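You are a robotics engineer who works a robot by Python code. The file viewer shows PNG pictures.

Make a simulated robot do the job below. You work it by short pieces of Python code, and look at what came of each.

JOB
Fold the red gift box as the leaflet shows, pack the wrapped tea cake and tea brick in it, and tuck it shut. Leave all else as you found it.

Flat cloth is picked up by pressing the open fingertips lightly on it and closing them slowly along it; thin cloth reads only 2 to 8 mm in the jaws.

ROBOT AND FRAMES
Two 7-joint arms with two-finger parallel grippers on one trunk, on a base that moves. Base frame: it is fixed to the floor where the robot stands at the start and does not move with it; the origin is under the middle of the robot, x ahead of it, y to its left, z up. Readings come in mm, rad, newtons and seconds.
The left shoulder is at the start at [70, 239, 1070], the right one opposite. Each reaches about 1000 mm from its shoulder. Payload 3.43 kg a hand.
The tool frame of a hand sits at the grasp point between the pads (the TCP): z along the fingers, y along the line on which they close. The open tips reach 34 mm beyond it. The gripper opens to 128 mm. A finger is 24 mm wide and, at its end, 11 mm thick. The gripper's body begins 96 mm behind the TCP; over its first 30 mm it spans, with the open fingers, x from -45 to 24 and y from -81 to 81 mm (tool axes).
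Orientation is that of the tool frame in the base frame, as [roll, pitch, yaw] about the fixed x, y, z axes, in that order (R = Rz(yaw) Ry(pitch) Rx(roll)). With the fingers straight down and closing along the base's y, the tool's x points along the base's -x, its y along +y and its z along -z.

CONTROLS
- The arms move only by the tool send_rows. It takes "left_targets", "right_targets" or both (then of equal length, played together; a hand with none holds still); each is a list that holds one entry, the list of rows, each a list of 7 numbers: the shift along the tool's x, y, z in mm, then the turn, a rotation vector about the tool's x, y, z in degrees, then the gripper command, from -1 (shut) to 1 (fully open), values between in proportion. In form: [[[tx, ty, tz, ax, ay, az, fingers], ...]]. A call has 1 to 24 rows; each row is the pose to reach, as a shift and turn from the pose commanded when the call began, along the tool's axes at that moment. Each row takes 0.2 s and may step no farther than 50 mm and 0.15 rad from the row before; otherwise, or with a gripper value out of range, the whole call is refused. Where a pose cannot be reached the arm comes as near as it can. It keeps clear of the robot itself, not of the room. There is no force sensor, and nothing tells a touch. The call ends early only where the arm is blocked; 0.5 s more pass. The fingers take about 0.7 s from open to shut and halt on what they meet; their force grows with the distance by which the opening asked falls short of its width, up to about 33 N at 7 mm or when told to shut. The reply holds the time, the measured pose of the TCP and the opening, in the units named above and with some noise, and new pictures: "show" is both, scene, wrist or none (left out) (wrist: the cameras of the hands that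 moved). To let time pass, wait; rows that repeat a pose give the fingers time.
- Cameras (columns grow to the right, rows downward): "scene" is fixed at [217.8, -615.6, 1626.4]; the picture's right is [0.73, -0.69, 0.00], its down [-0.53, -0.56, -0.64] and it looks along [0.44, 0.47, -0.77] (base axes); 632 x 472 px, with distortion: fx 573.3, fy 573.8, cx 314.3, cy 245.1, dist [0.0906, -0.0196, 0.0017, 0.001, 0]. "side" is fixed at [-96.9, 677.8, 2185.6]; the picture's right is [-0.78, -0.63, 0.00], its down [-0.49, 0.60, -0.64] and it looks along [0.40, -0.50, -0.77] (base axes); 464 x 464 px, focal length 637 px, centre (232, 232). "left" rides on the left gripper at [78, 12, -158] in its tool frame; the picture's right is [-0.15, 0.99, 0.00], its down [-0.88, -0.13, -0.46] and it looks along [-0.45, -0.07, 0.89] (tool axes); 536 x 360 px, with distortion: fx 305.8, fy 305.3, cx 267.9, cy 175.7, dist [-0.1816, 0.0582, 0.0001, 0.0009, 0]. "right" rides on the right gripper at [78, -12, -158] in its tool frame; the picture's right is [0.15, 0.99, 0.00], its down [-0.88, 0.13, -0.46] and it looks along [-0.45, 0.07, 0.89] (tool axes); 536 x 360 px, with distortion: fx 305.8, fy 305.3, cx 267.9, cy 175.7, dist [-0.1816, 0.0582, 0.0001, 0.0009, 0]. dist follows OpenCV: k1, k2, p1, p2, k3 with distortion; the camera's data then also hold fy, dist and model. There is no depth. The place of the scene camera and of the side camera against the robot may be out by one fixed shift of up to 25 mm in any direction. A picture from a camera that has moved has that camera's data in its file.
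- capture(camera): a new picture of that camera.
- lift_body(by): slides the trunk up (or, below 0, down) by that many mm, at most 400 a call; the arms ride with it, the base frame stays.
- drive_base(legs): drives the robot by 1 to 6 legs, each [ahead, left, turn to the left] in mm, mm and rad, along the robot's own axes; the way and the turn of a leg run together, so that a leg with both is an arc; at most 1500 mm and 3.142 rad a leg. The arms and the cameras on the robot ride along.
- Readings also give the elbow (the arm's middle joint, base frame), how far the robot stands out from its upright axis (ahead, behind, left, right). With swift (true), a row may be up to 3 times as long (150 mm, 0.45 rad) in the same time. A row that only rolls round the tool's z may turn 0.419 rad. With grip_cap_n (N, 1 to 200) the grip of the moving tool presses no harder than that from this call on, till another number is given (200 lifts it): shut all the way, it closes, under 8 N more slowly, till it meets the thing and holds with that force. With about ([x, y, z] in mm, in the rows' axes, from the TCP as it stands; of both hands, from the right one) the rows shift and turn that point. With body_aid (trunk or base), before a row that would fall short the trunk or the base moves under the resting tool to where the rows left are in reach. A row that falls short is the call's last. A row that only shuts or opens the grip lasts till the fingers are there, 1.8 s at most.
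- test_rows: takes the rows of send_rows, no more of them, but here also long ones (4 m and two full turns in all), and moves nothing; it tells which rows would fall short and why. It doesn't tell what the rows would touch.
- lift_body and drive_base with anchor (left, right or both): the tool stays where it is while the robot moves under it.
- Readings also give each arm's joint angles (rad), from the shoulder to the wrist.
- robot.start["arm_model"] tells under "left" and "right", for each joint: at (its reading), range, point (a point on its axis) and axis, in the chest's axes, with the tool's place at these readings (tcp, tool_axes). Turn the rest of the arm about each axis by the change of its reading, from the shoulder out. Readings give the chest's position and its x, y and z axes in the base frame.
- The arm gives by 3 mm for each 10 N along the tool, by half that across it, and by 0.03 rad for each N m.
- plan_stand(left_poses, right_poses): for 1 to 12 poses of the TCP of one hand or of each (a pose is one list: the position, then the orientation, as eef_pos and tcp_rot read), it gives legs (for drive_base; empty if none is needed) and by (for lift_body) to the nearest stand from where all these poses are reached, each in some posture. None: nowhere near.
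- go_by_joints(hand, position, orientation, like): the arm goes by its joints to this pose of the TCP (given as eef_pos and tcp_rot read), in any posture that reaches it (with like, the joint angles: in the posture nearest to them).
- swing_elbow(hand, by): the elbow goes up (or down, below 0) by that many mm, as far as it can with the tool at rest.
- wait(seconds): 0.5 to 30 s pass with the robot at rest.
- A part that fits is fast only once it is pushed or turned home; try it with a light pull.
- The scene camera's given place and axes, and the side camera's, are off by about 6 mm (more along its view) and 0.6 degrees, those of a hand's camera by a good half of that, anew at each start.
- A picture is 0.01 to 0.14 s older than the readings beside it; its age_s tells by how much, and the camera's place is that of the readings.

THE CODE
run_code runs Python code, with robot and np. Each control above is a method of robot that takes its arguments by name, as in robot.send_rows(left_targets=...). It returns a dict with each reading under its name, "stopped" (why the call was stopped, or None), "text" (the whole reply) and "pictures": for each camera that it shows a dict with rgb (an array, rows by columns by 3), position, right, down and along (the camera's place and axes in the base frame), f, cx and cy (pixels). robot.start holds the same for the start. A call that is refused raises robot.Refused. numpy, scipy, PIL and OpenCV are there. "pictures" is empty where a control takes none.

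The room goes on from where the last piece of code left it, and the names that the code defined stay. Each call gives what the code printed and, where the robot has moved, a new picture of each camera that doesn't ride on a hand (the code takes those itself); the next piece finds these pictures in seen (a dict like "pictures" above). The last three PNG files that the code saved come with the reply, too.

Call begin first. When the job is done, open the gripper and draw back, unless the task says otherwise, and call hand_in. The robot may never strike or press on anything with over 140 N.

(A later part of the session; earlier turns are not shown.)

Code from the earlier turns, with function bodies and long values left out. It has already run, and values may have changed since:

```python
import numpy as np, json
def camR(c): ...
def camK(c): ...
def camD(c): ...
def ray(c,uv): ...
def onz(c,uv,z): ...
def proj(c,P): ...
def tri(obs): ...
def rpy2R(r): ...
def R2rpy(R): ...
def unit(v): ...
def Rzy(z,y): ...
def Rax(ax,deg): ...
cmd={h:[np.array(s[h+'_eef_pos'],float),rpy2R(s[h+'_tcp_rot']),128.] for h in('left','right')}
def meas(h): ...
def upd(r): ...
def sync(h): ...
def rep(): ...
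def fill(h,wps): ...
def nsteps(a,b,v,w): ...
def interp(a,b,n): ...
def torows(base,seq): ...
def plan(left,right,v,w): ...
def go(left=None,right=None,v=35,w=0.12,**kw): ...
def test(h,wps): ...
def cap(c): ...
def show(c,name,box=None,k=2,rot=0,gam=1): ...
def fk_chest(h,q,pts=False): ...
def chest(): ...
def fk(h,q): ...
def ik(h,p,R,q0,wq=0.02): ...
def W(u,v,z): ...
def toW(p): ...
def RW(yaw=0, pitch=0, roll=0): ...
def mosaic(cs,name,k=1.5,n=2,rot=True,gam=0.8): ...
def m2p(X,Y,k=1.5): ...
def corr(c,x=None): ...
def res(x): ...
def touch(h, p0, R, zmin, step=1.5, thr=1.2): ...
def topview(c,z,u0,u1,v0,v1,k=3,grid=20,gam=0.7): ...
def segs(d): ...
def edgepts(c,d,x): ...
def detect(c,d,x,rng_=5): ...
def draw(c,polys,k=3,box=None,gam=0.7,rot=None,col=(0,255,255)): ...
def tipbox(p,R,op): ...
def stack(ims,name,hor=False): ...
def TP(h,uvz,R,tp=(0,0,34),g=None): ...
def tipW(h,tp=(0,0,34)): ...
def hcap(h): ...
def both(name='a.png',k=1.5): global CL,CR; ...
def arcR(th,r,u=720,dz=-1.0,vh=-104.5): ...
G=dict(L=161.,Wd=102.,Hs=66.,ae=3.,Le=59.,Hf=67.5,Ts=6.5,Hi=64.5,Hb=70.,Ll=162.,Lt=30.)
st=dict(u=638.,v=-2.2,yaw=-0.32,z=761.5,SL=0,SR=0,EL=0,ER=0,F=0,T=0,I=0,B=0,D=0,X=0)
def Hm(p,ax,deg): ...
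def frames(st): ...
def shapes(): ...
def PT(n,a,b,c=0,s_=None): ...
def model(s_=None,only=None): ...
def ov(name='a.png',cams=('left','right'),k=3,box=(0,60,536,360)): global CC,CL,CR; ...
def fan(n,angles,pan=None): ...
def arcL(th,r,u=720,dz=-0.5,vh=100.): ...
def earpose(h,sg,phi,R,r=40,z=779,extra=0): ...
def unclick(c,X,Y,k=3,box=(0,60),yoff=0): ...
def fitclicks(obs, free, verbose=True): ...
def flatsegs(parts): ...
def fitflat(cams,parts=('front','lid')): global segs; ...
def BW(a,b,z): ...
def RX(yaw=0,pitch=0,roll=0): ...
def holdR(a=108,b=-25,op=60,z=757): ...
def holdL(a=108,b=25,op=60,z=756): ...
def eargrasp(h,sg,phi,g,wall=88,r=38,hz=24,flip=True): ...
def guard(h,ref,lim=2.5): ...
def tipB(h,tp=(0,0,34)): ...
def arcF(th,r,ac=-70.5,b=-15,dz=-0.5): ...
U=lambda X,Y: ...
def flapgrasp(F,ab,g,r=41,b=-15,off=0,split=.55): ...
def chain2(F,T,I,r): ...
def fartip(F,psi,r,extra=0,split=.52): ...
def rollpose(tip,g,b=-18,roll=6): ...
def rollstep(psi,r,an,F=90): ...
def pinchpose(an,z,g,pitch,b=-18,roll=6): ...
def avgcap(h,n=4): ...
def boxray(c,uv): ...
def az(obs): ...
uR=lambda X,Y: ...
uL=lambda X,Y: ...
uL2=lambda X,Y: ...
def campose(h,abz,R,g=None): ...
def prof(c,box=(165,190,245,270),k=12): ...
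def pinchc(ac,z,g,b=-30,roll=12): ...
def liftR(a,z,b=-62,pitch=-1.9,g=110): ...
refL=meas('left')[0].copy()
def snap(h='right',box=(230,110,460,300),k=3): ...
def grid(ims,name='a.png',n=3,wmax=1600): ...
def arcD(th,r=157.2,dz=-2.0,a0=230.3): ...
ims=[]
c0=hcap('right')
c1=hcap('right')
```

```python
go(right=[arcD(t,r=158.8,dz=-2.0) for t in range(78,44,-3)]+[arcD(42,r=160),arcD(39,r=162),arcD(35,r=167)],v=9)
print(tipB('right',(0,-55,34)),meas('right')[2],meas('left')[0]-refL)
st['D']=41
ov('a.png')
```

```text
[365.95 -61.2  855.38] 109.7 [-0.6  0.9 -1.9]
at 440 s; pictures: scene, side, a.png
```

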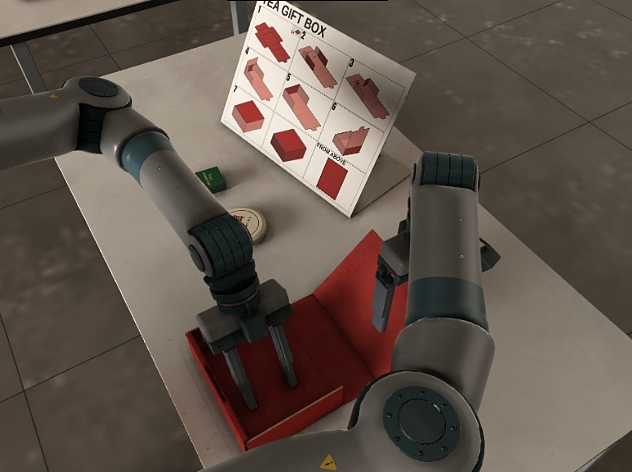

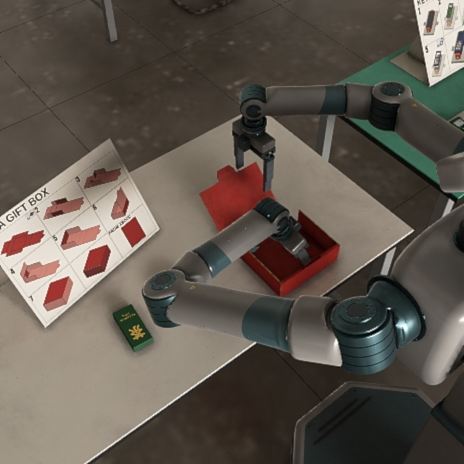

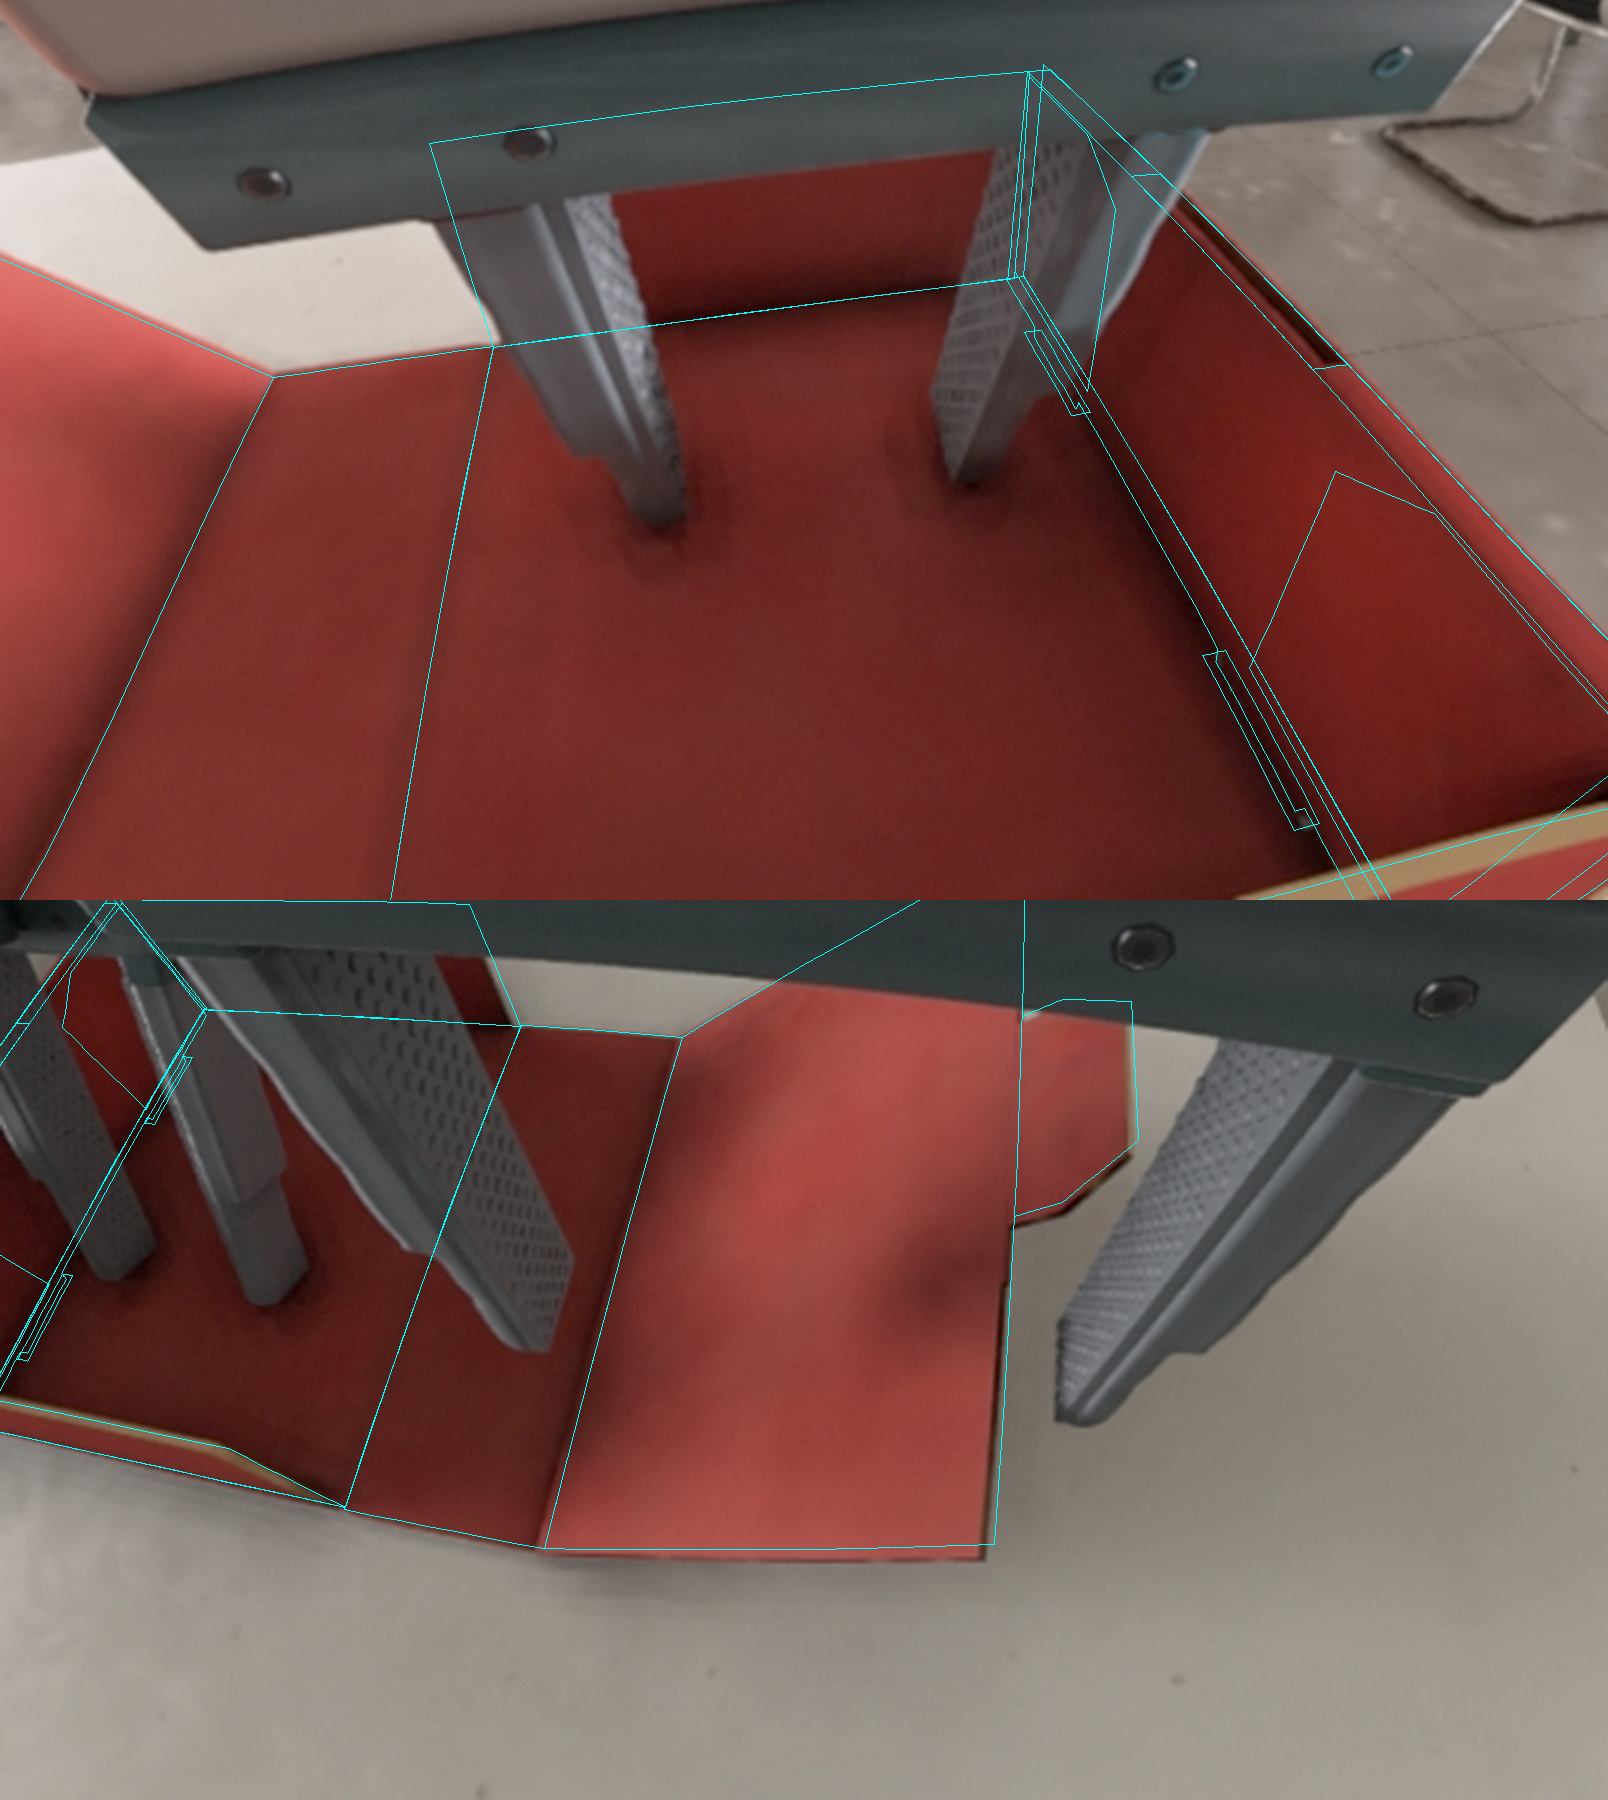

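```python
def arcD2(th,r=161,dz=-28,a0=230.5,g=70,pitch=0): return liftR(a0+r*np.cos(np.radians(th)),762+r*np.sin(np.radians(th))+dz,pitch=pitch,g=g)
go(right=[liftR(372,858,pitch=0,g=70),liftR(362,836,pitch=0,g=70),arcD2(40,r=162)],v=10)
for ths in (range(43,59,3),range(61,74,3),range(76,89,3)):
    go(right=[arcD2(t,r=161+(t-40)*0.03) for t in ths],v=9);guard('left',refL,3.5)
    e=meas('right')[0]-cmd['right'][0]
    print(ths[-1],tipB('right',(0,-35,34)),meas('right')[2],e)
    if np.linalg.norm(e)>3.5: break
st['D']=ths[-1]
ov('a.png')
```

```text
58 [316.95 -60.47 870.59] 69.5 [ 1.03  1.2  -0.49]
73 [279.25 -61.86 888.86] 69.5 [ 1.34 -0.12 -0.11]
88 [237.3  -62.17 897.63] 69.6 [ 0.93 -0.45  1.16]
at 446 s; pictures: scene, side, a.png
```

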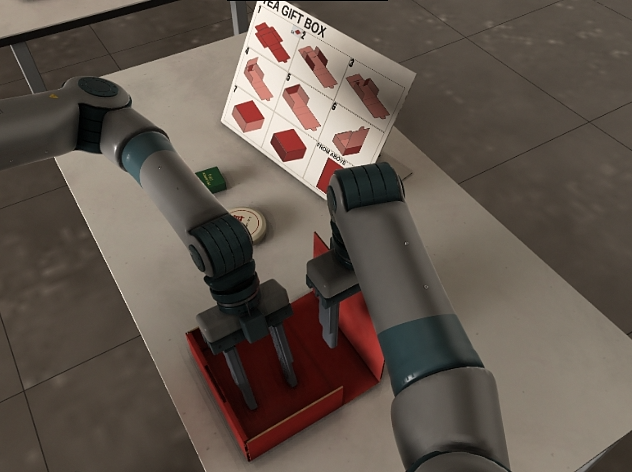

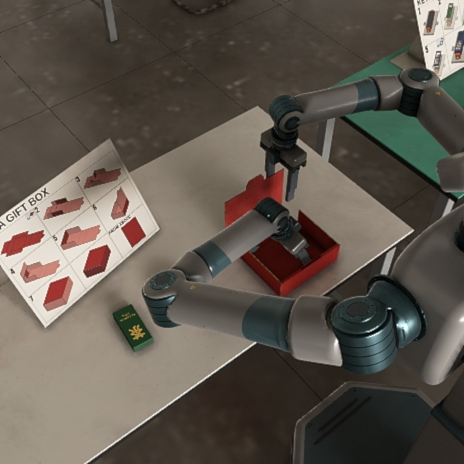

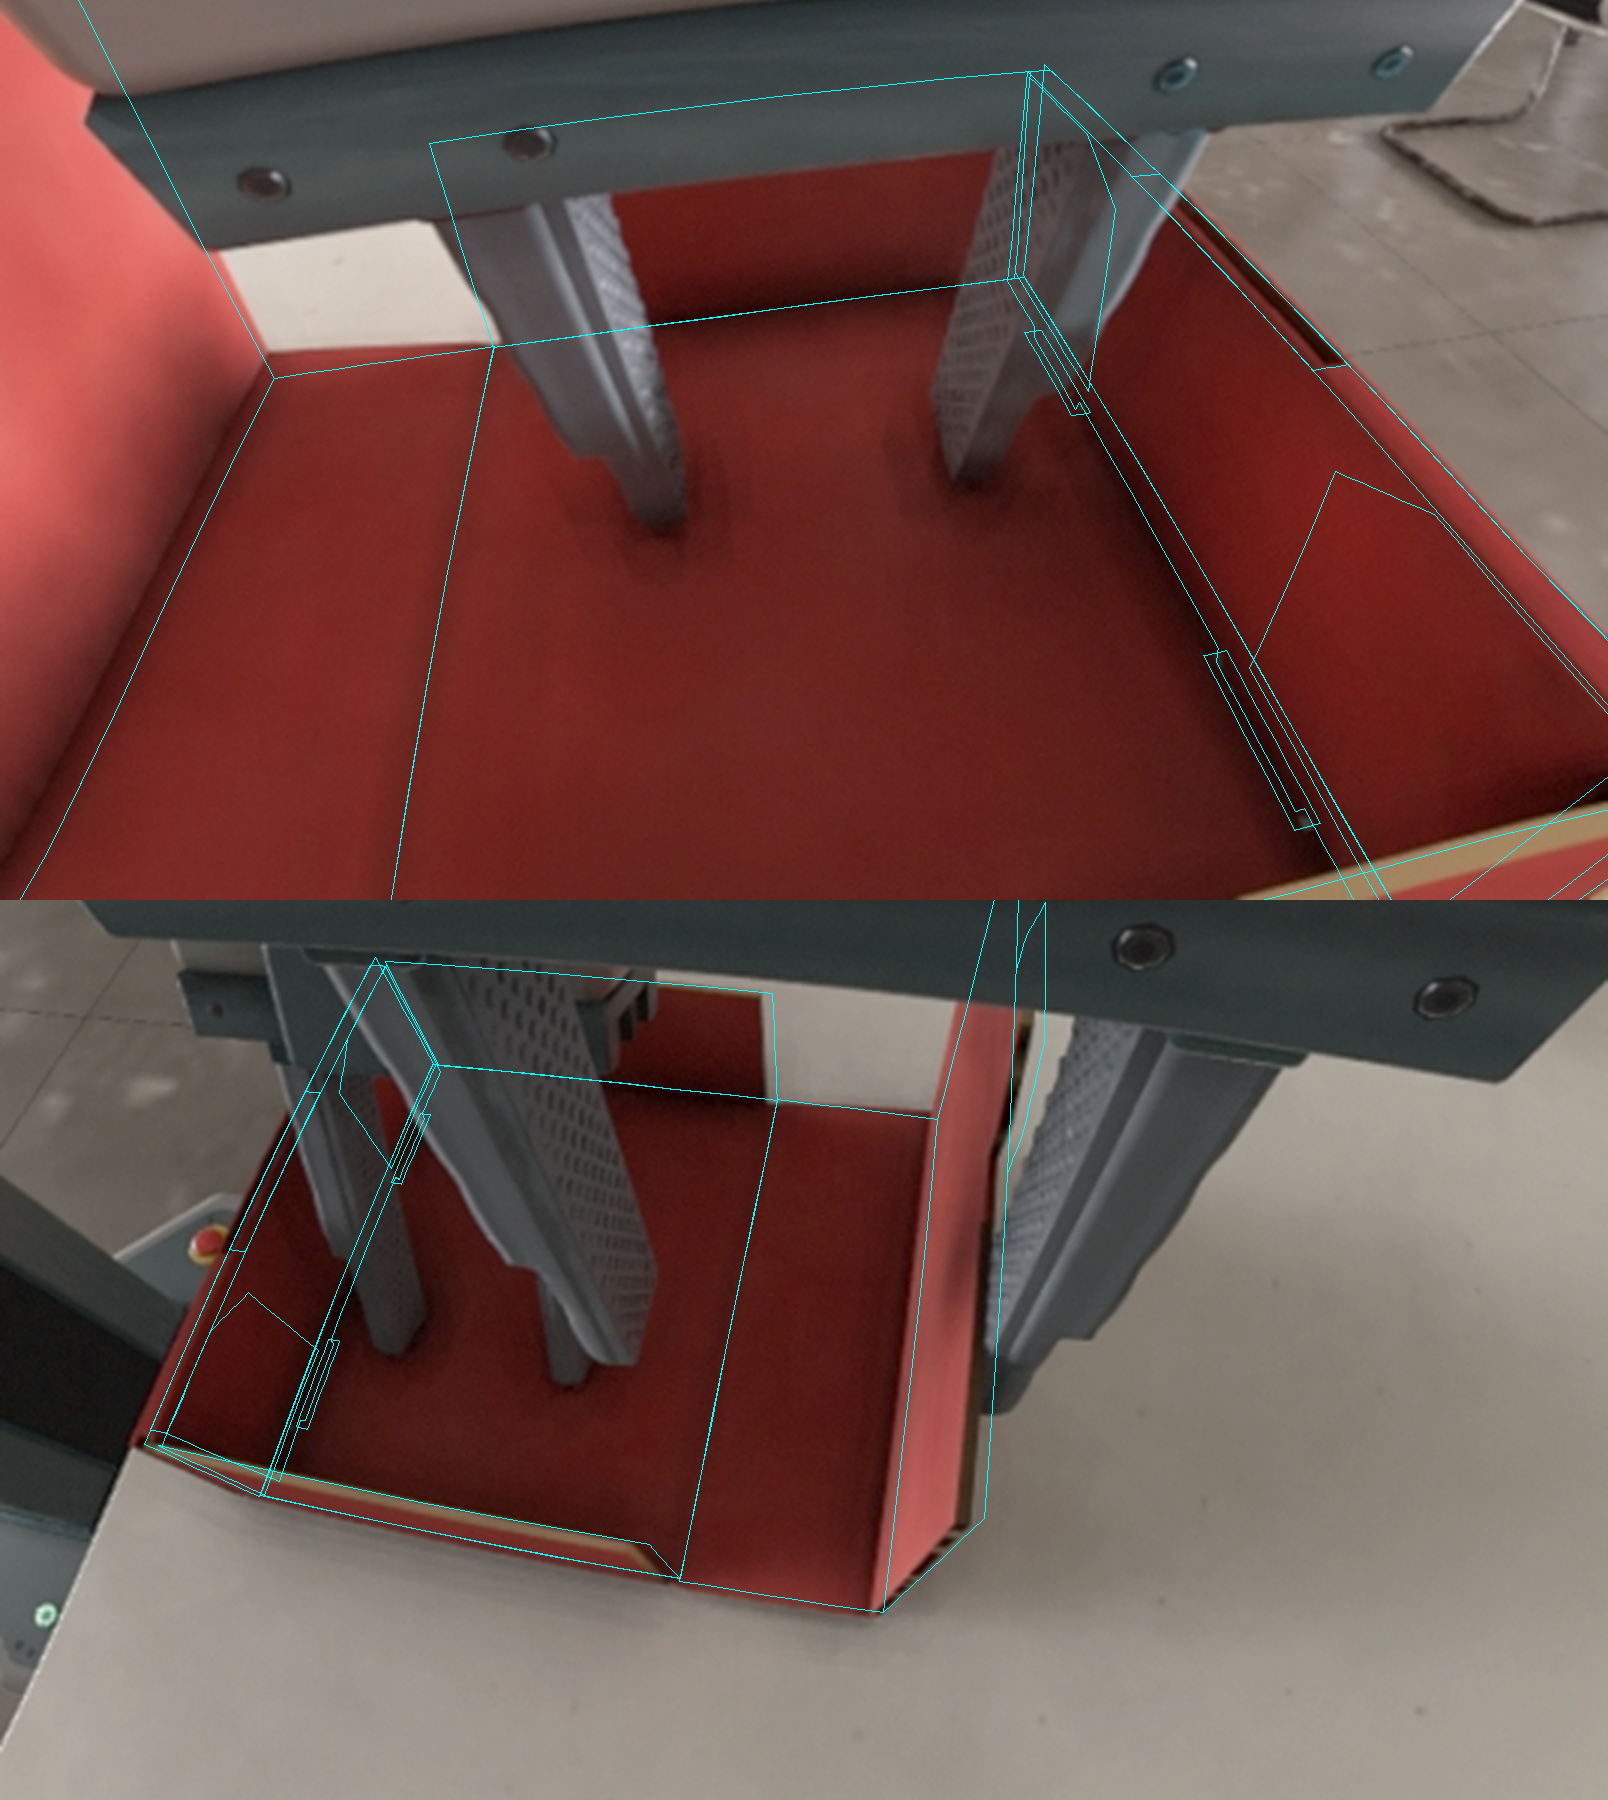

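```python
b1=G['L']+G['Hb'];b2=b1+G['Ll']
st['B']=6
fitclicks([(CC['left'],unclick(CC['left'],268,353),'B',b1,-103.5,1.5),(CC['right'],unclick(CC['right'],961,1527,yoff=900),'D',b2,-103.5,0)],['B','D'])
for g in (58,46,34,22,10):
    go(right=[liftR(234.5,897,pitch=0,g=g)],v=8)
go(right=[TP('right',BW(232,-62,897),RX(90),g=2.0)]);robot.wait(seconds=.5);upd(robot.wait(seconds=.5))
print(tipB('right'),meas('right')[2])
ov('a.png')
```

```text
{'B': 3.6, 'D': 85.9} res [ 0.4 -2.4 -0.6  4.4]
[232.04 -62.2  896.8 ] 1.7
at 452 s; pictures: scene, side, a.png
```

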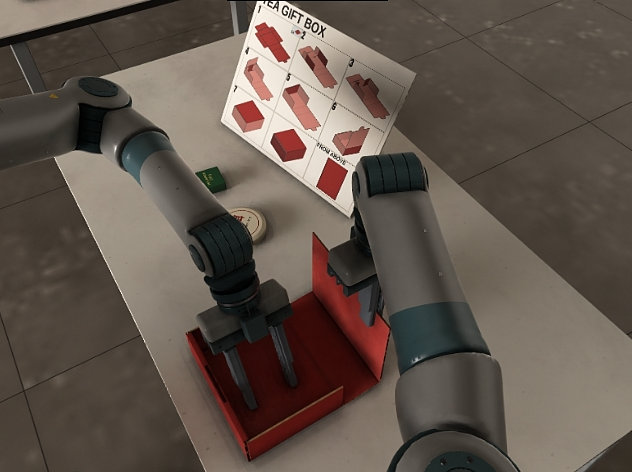

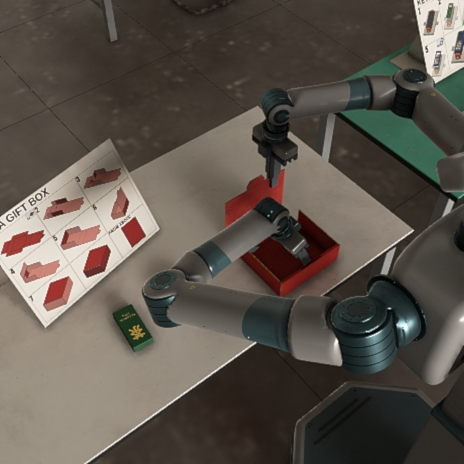

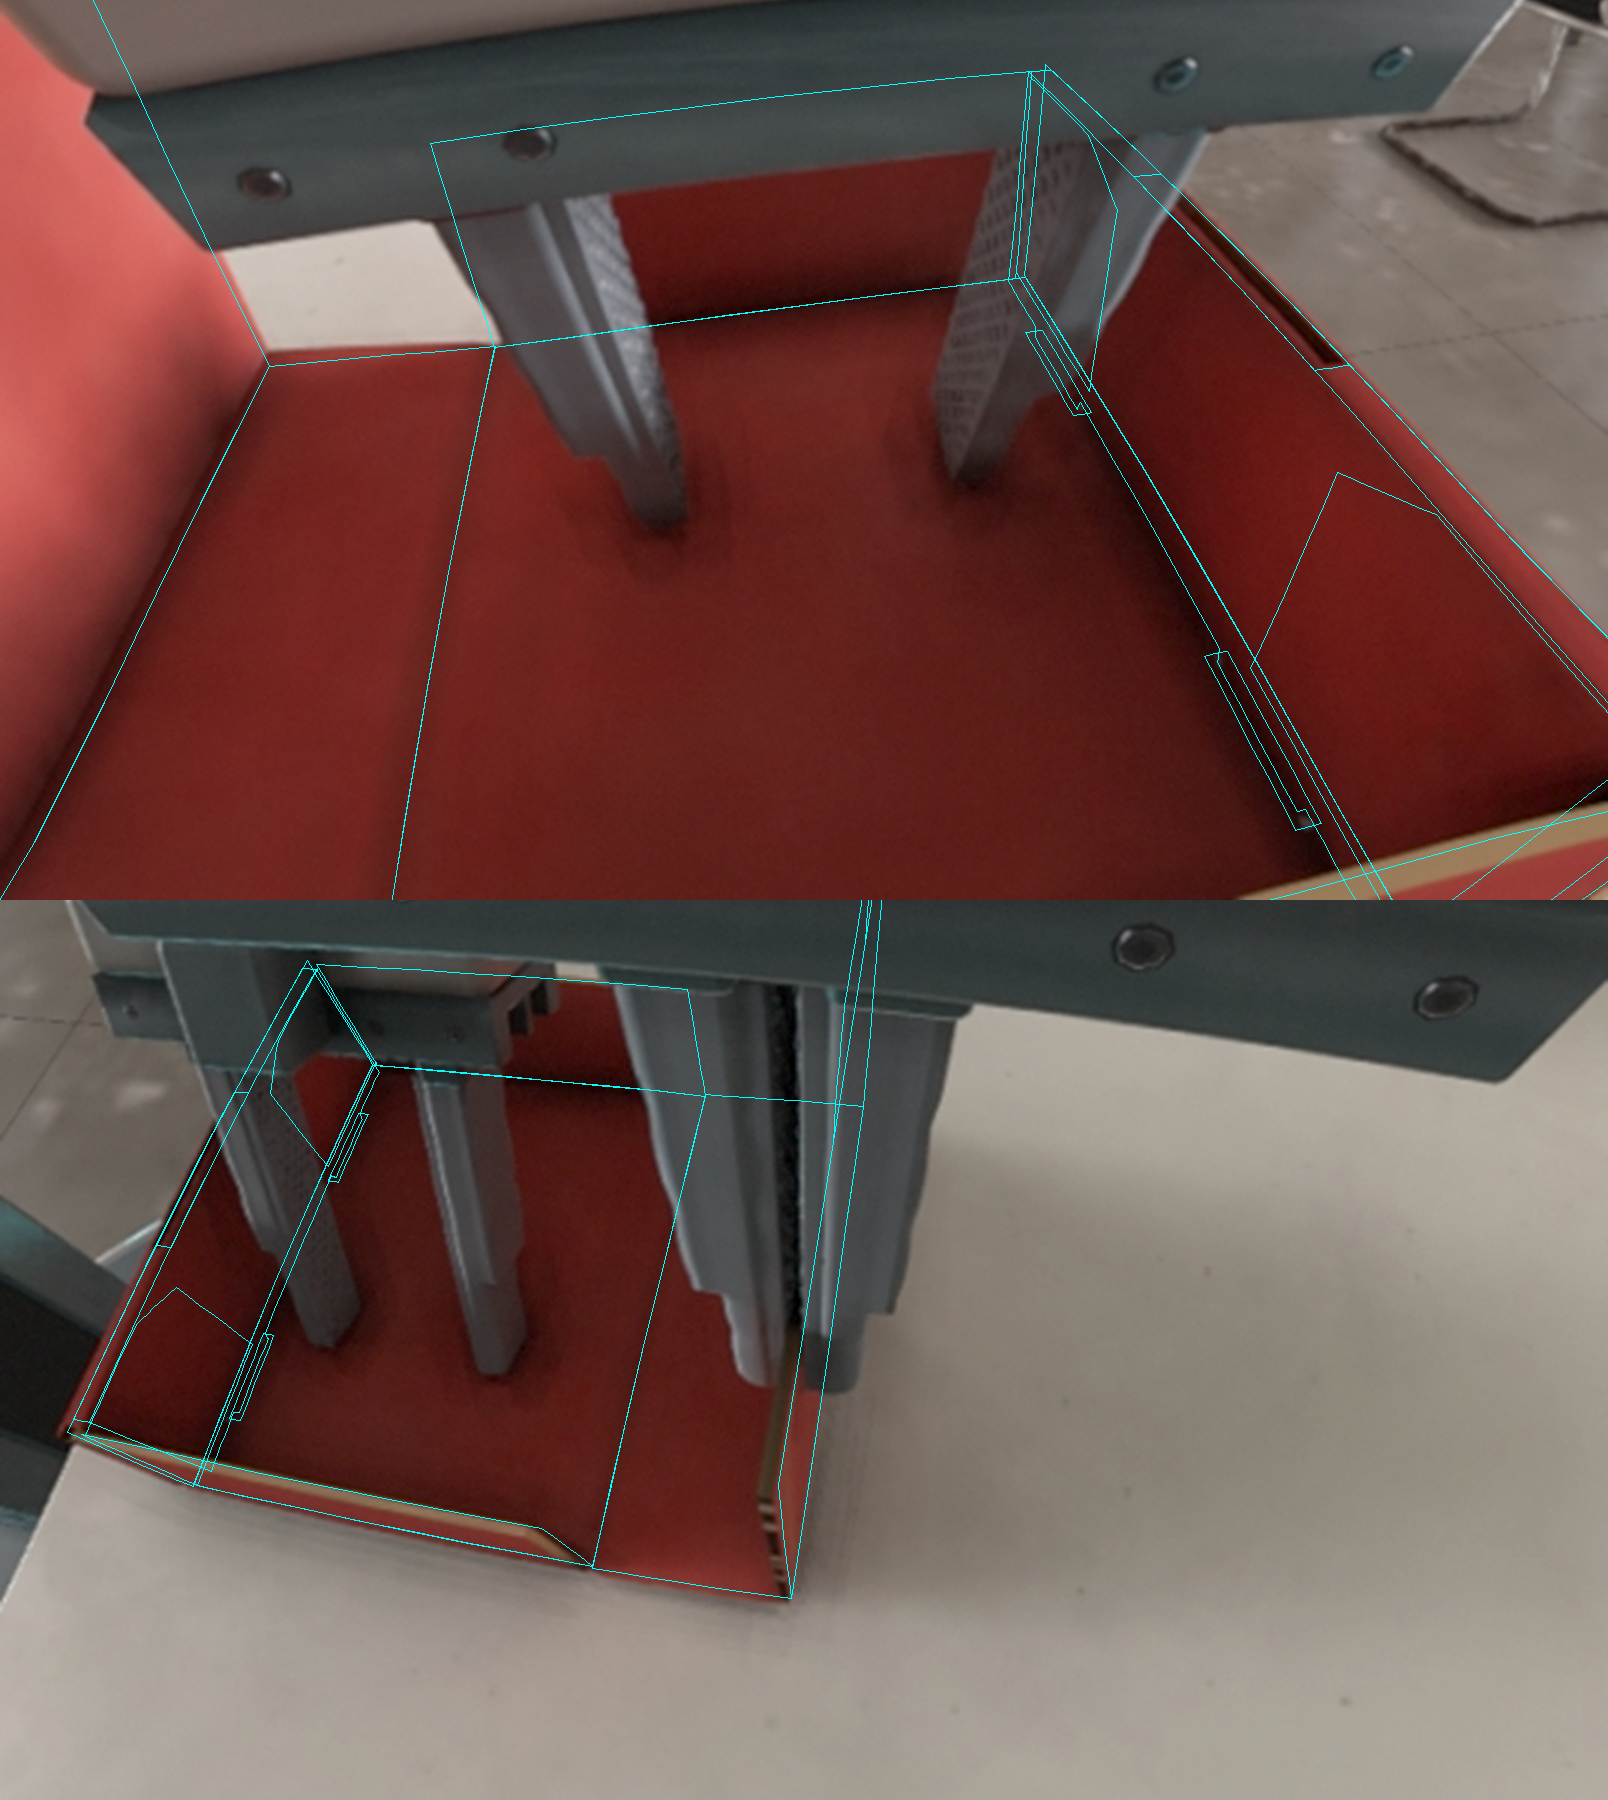

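```python
go(left=[holdL(75,-20,60,770),holdL(55,-25,24,770),holdL(55,-25,24,764),holdL(55,-25,24,756.5)],v=8)
refL=meas('left')[0].copy()
B0=6.0;rB=69.5
def arcB(B,phi=90,g=2.0):
    aD=232+rB*(np.cos(np.radians(B))-np.cos(np.radians(B0)));zD=897-128+rB*(np.sin(np.radians(B))-np.sin(np.radians(B0)))
    return TP('right',BW(aD+128*np.cos(np.radians(phi)),-62,zD+128*np.sin(np.radians(phi))),RX(90,phi-90),g=g)
for Bs in (range(10,31,4),range(34,55,4),range(58,75,4)):
    go(right=[arcB(B) for B in Bs],v=6);guard('left',refL,3)
    e=meas('right')[0]-cmd['right'][0]
    print(Bs[-1],tipB('right'),meas('right')[2],e)
    if np.linalg.norm(e)>3.5: break
st['B']=Bs[-1];st['D']=90-Bs[-1]
ov('a.png')
```

```text
30 [223.8  -62.52 923.7 ] 1.7 [ 0.71 -0.61 -0.79]
54 [204.71 -61.78 944.9 ] 1.7 [ 0.83  0.08 -1.06]
74 [182.28 -60.93 957.3 ] 1.8 [0.15 1.09 0.76]
at 460 s; pictures: scene, side, a.png
```

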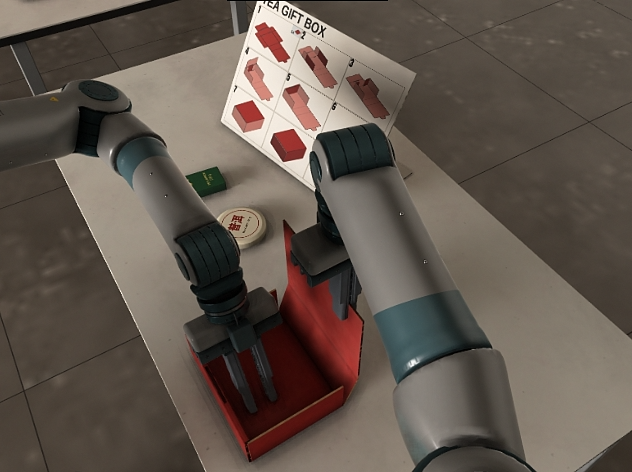

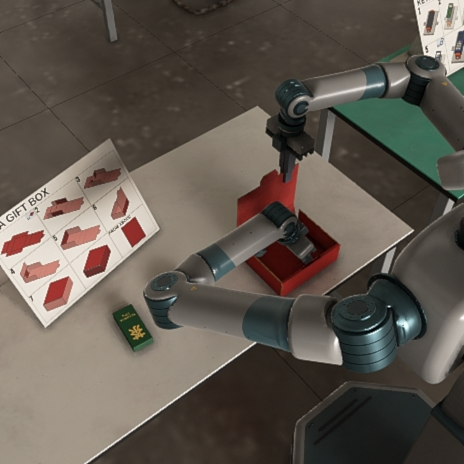

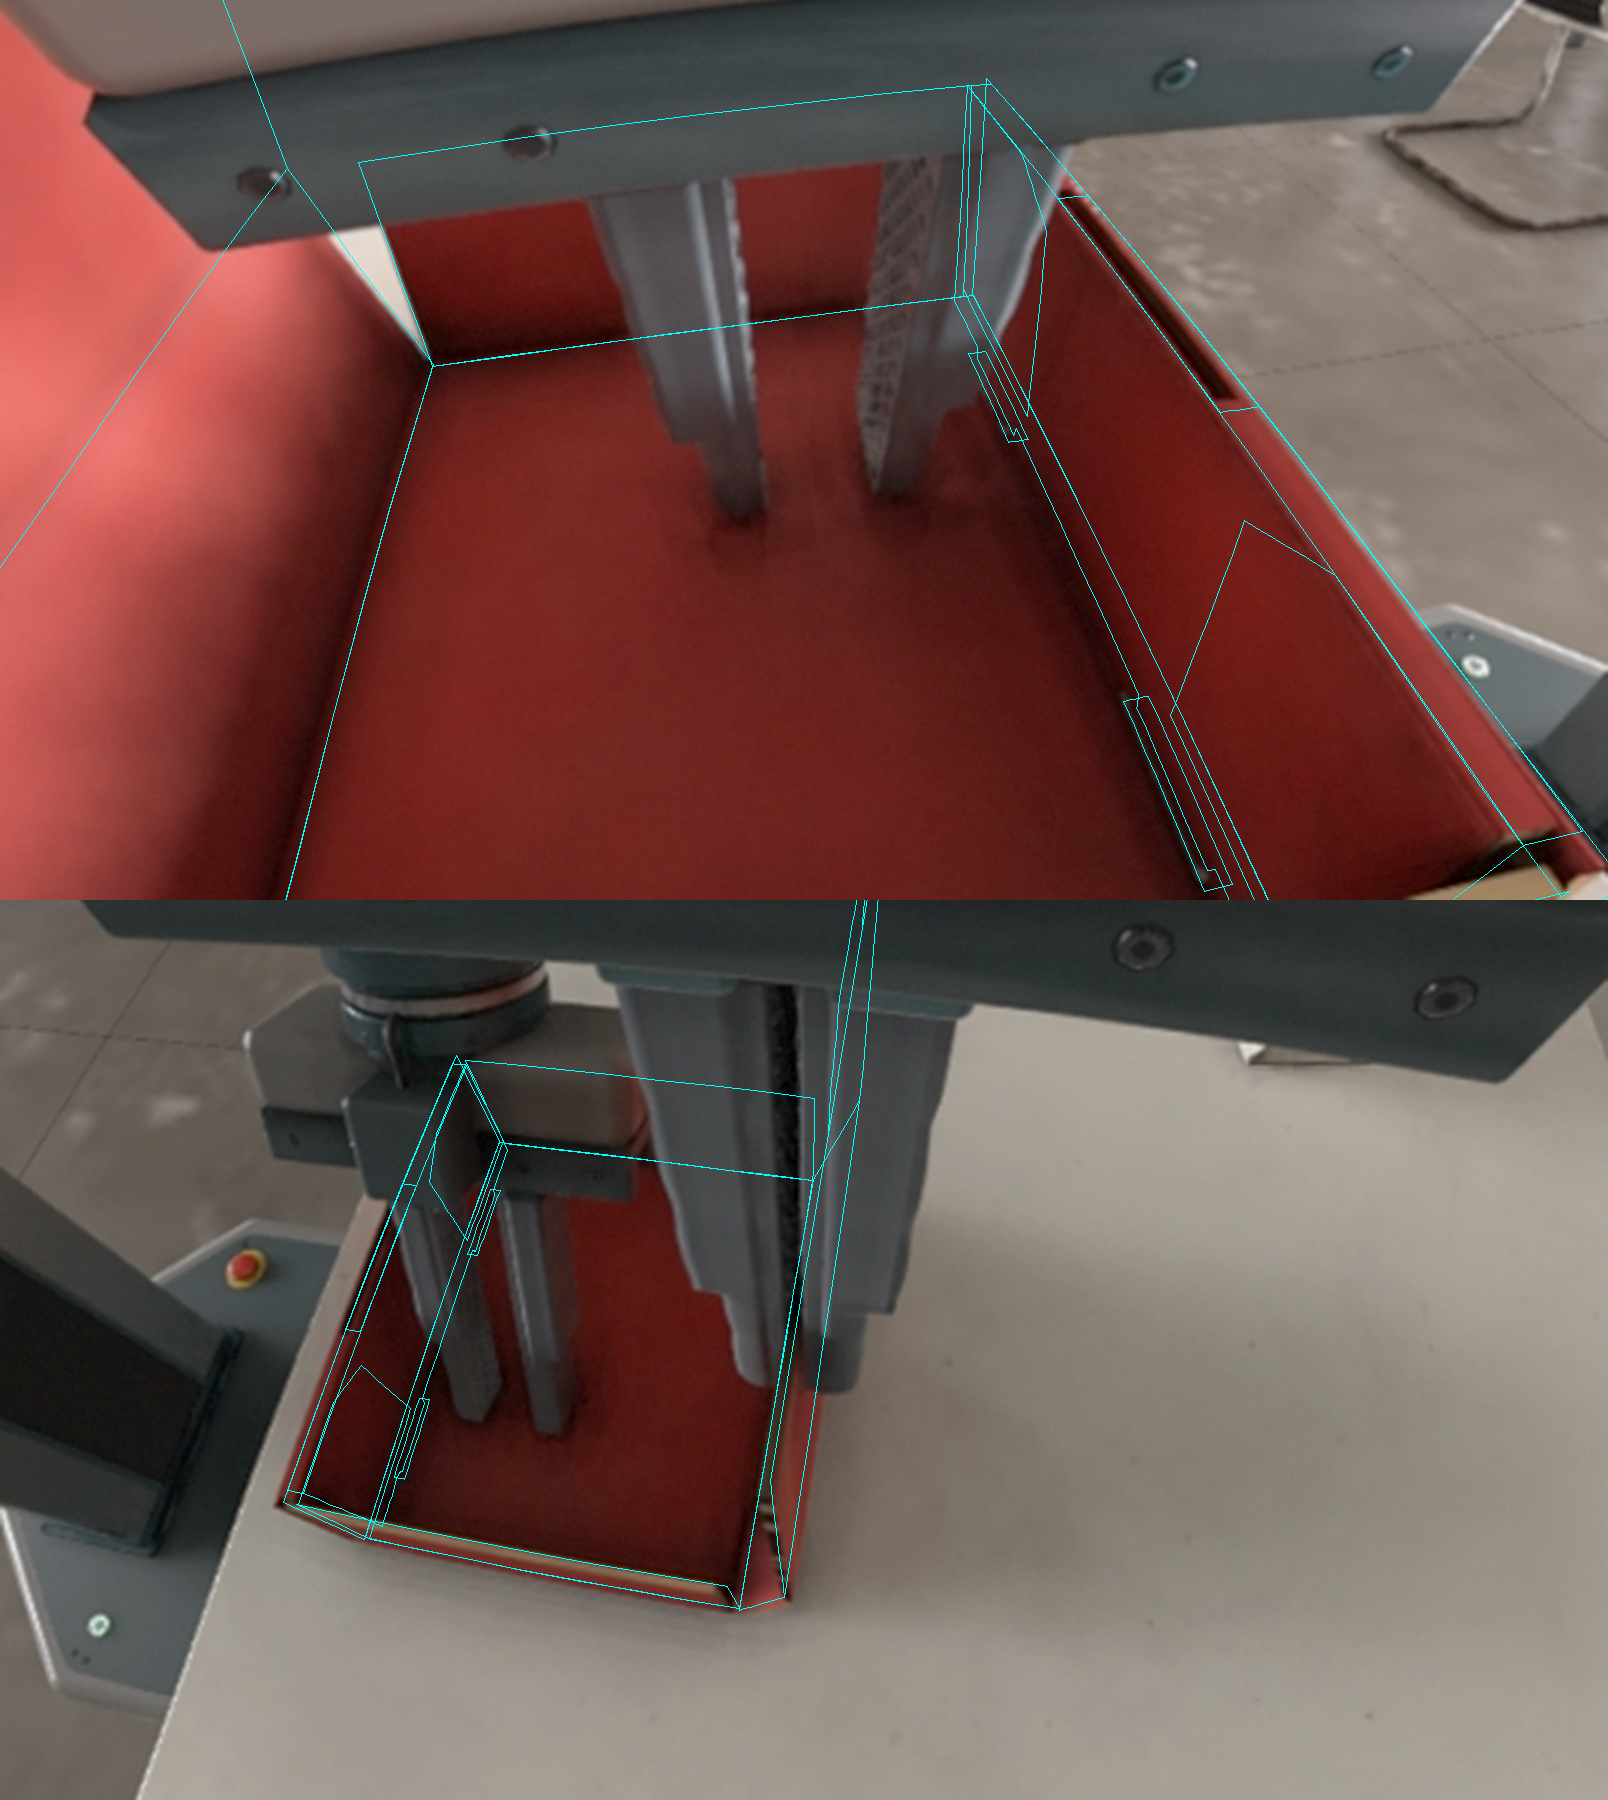

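```python
for Bs in ([78,82,85],[87,89],[91]):
    go(right=[arcB(B) for B in Bs],v=4);guard('left',refL,3)
    e=meas('right')[0]-cmd['right'][0]
    print(Bs[-1],tipB('right'),meas('right')[2],e)
    if np.linalg.norm(e)>2.5: break
upd(robot.wait(seconds=1.5))
st['B']=Bs[-1];st['D']=90-Bs[-1]
ov('a.png')
```

```text
85 [169.09 -61.37 958.7 ] 1.8 [-0.03  0.68 -0.27]
89 [164.93 -62.97 959.5 ] 1.8 [ 0.31 -1.02  0.28]
91 [162.97 -62.07 959.9 ] 1.8 [ 0.88 -0.22  0.68]
at 464 s; pictures: scene, side, a.png
```

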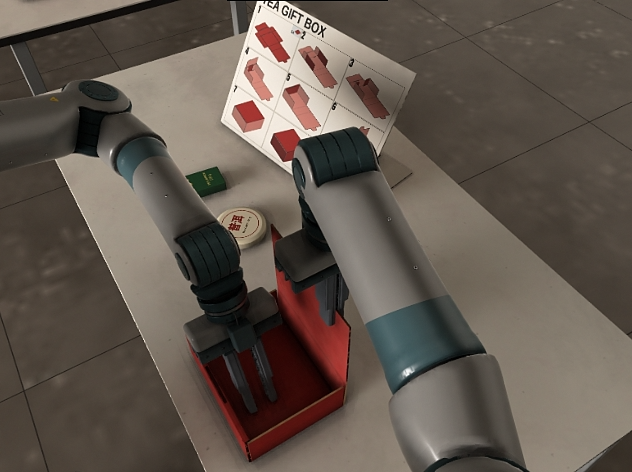

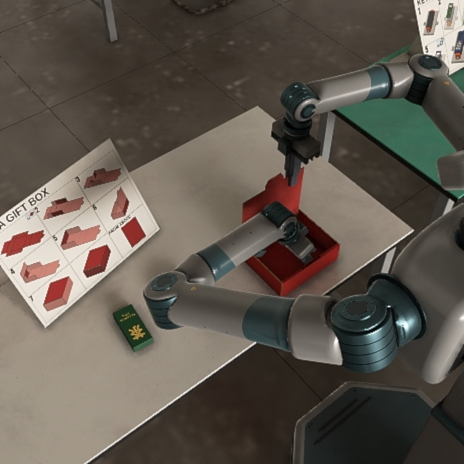

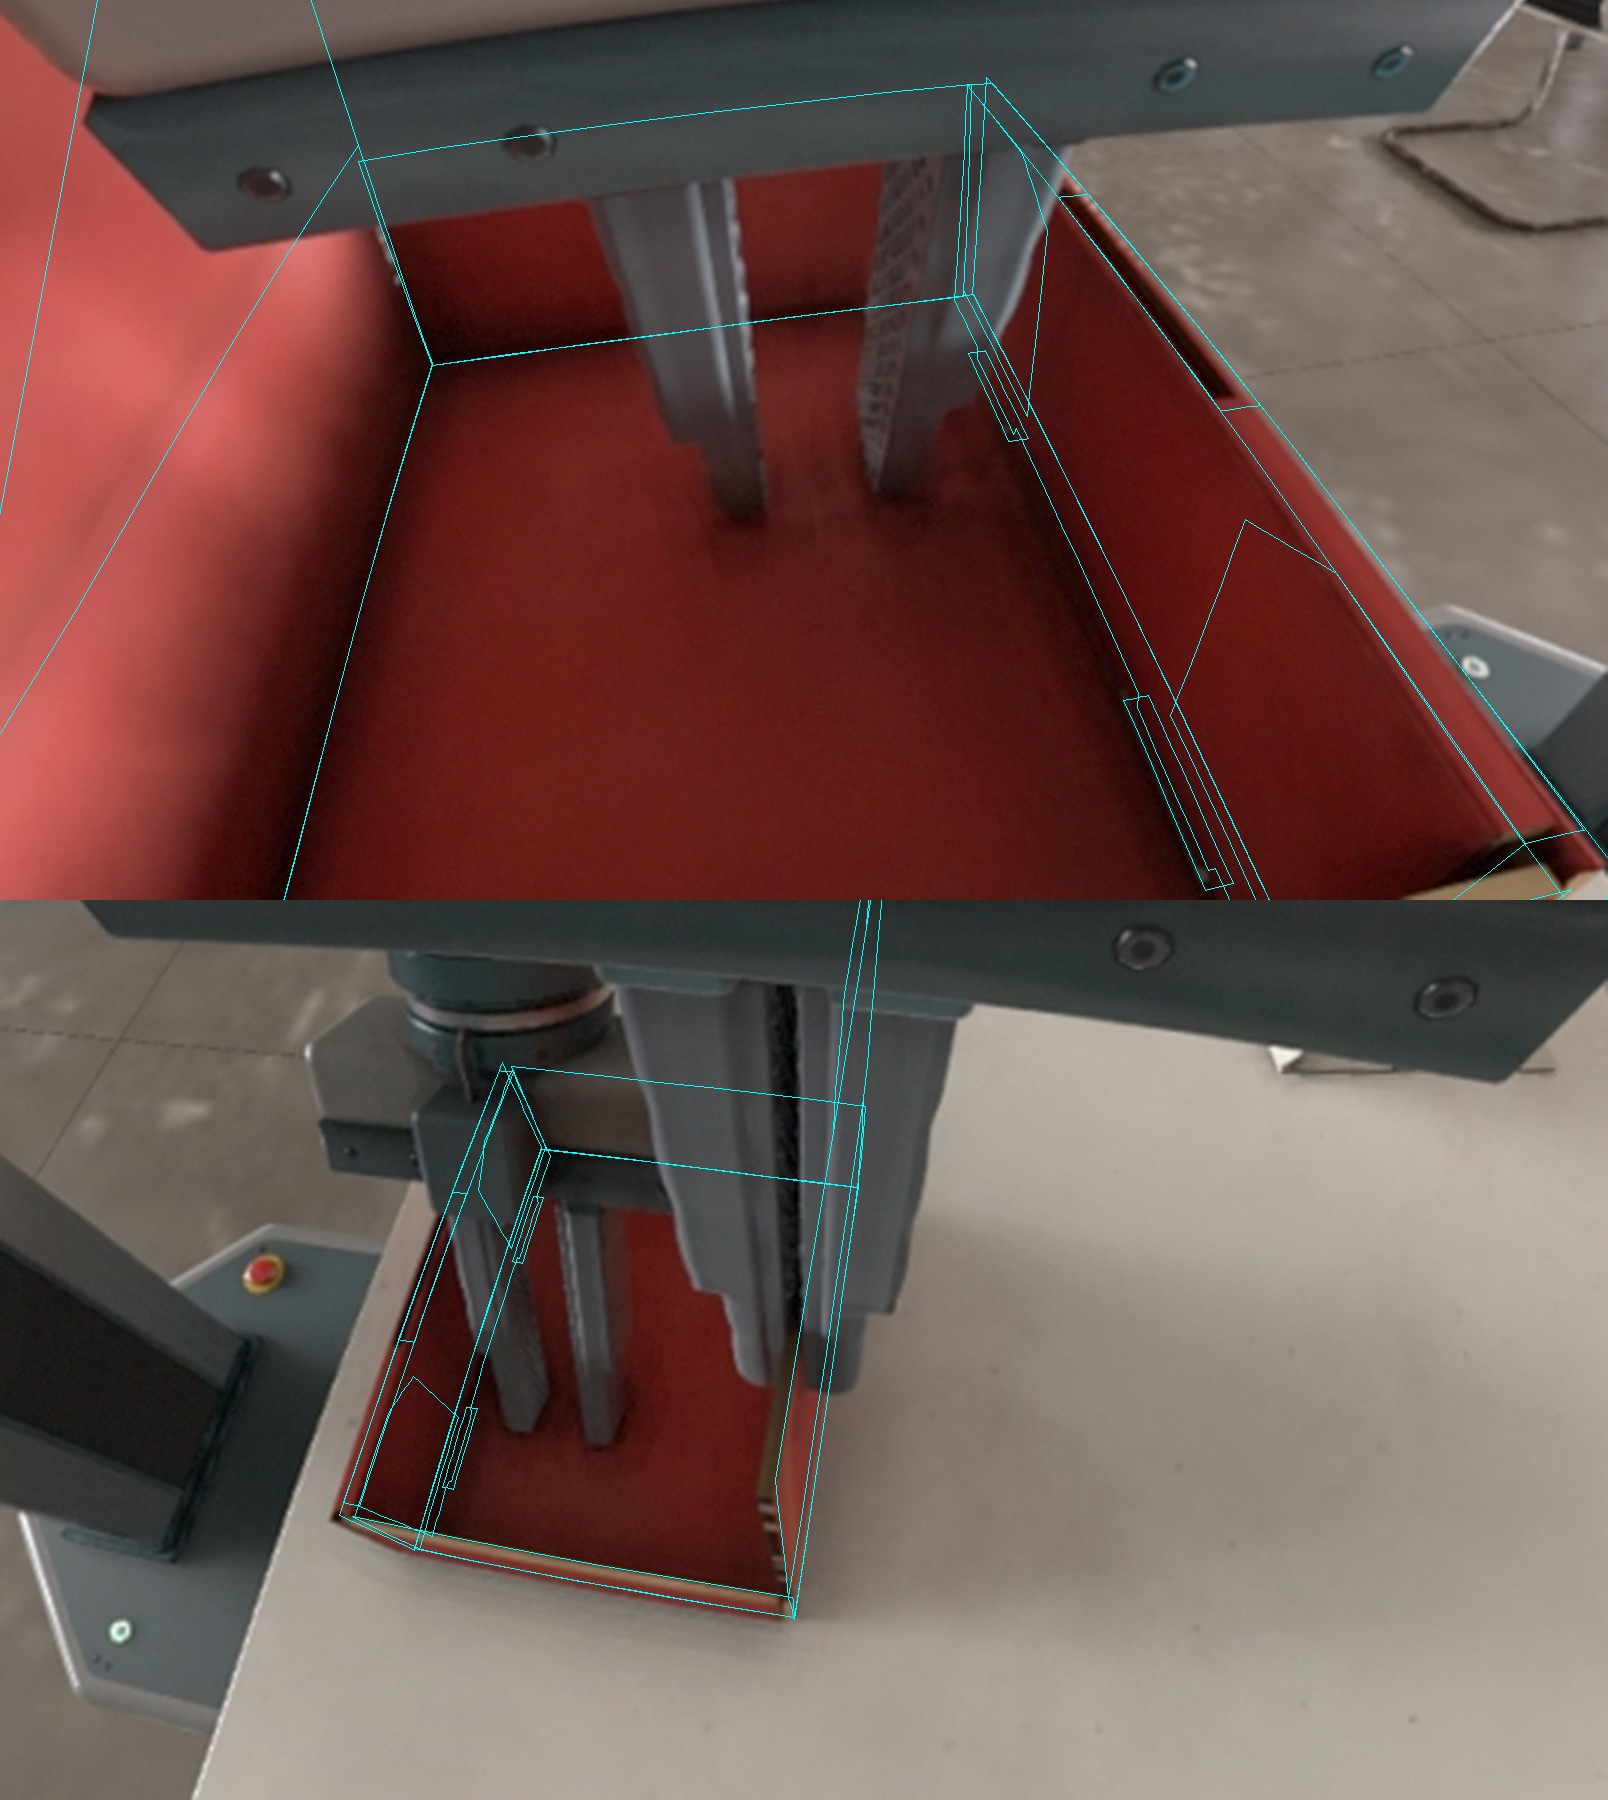

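```python
go(right=[arcB(B) for B in list(range(87,50,-4))+[50]],v=6);guard('left',refL,3)
go(right=[arcB(50,g=30)]);upd(robot.wait(seconds=.5))
st['B']=50;st['D']=40
ov('a.png')
```

```text
at 468 s; pictures: scene, side, a.png
```

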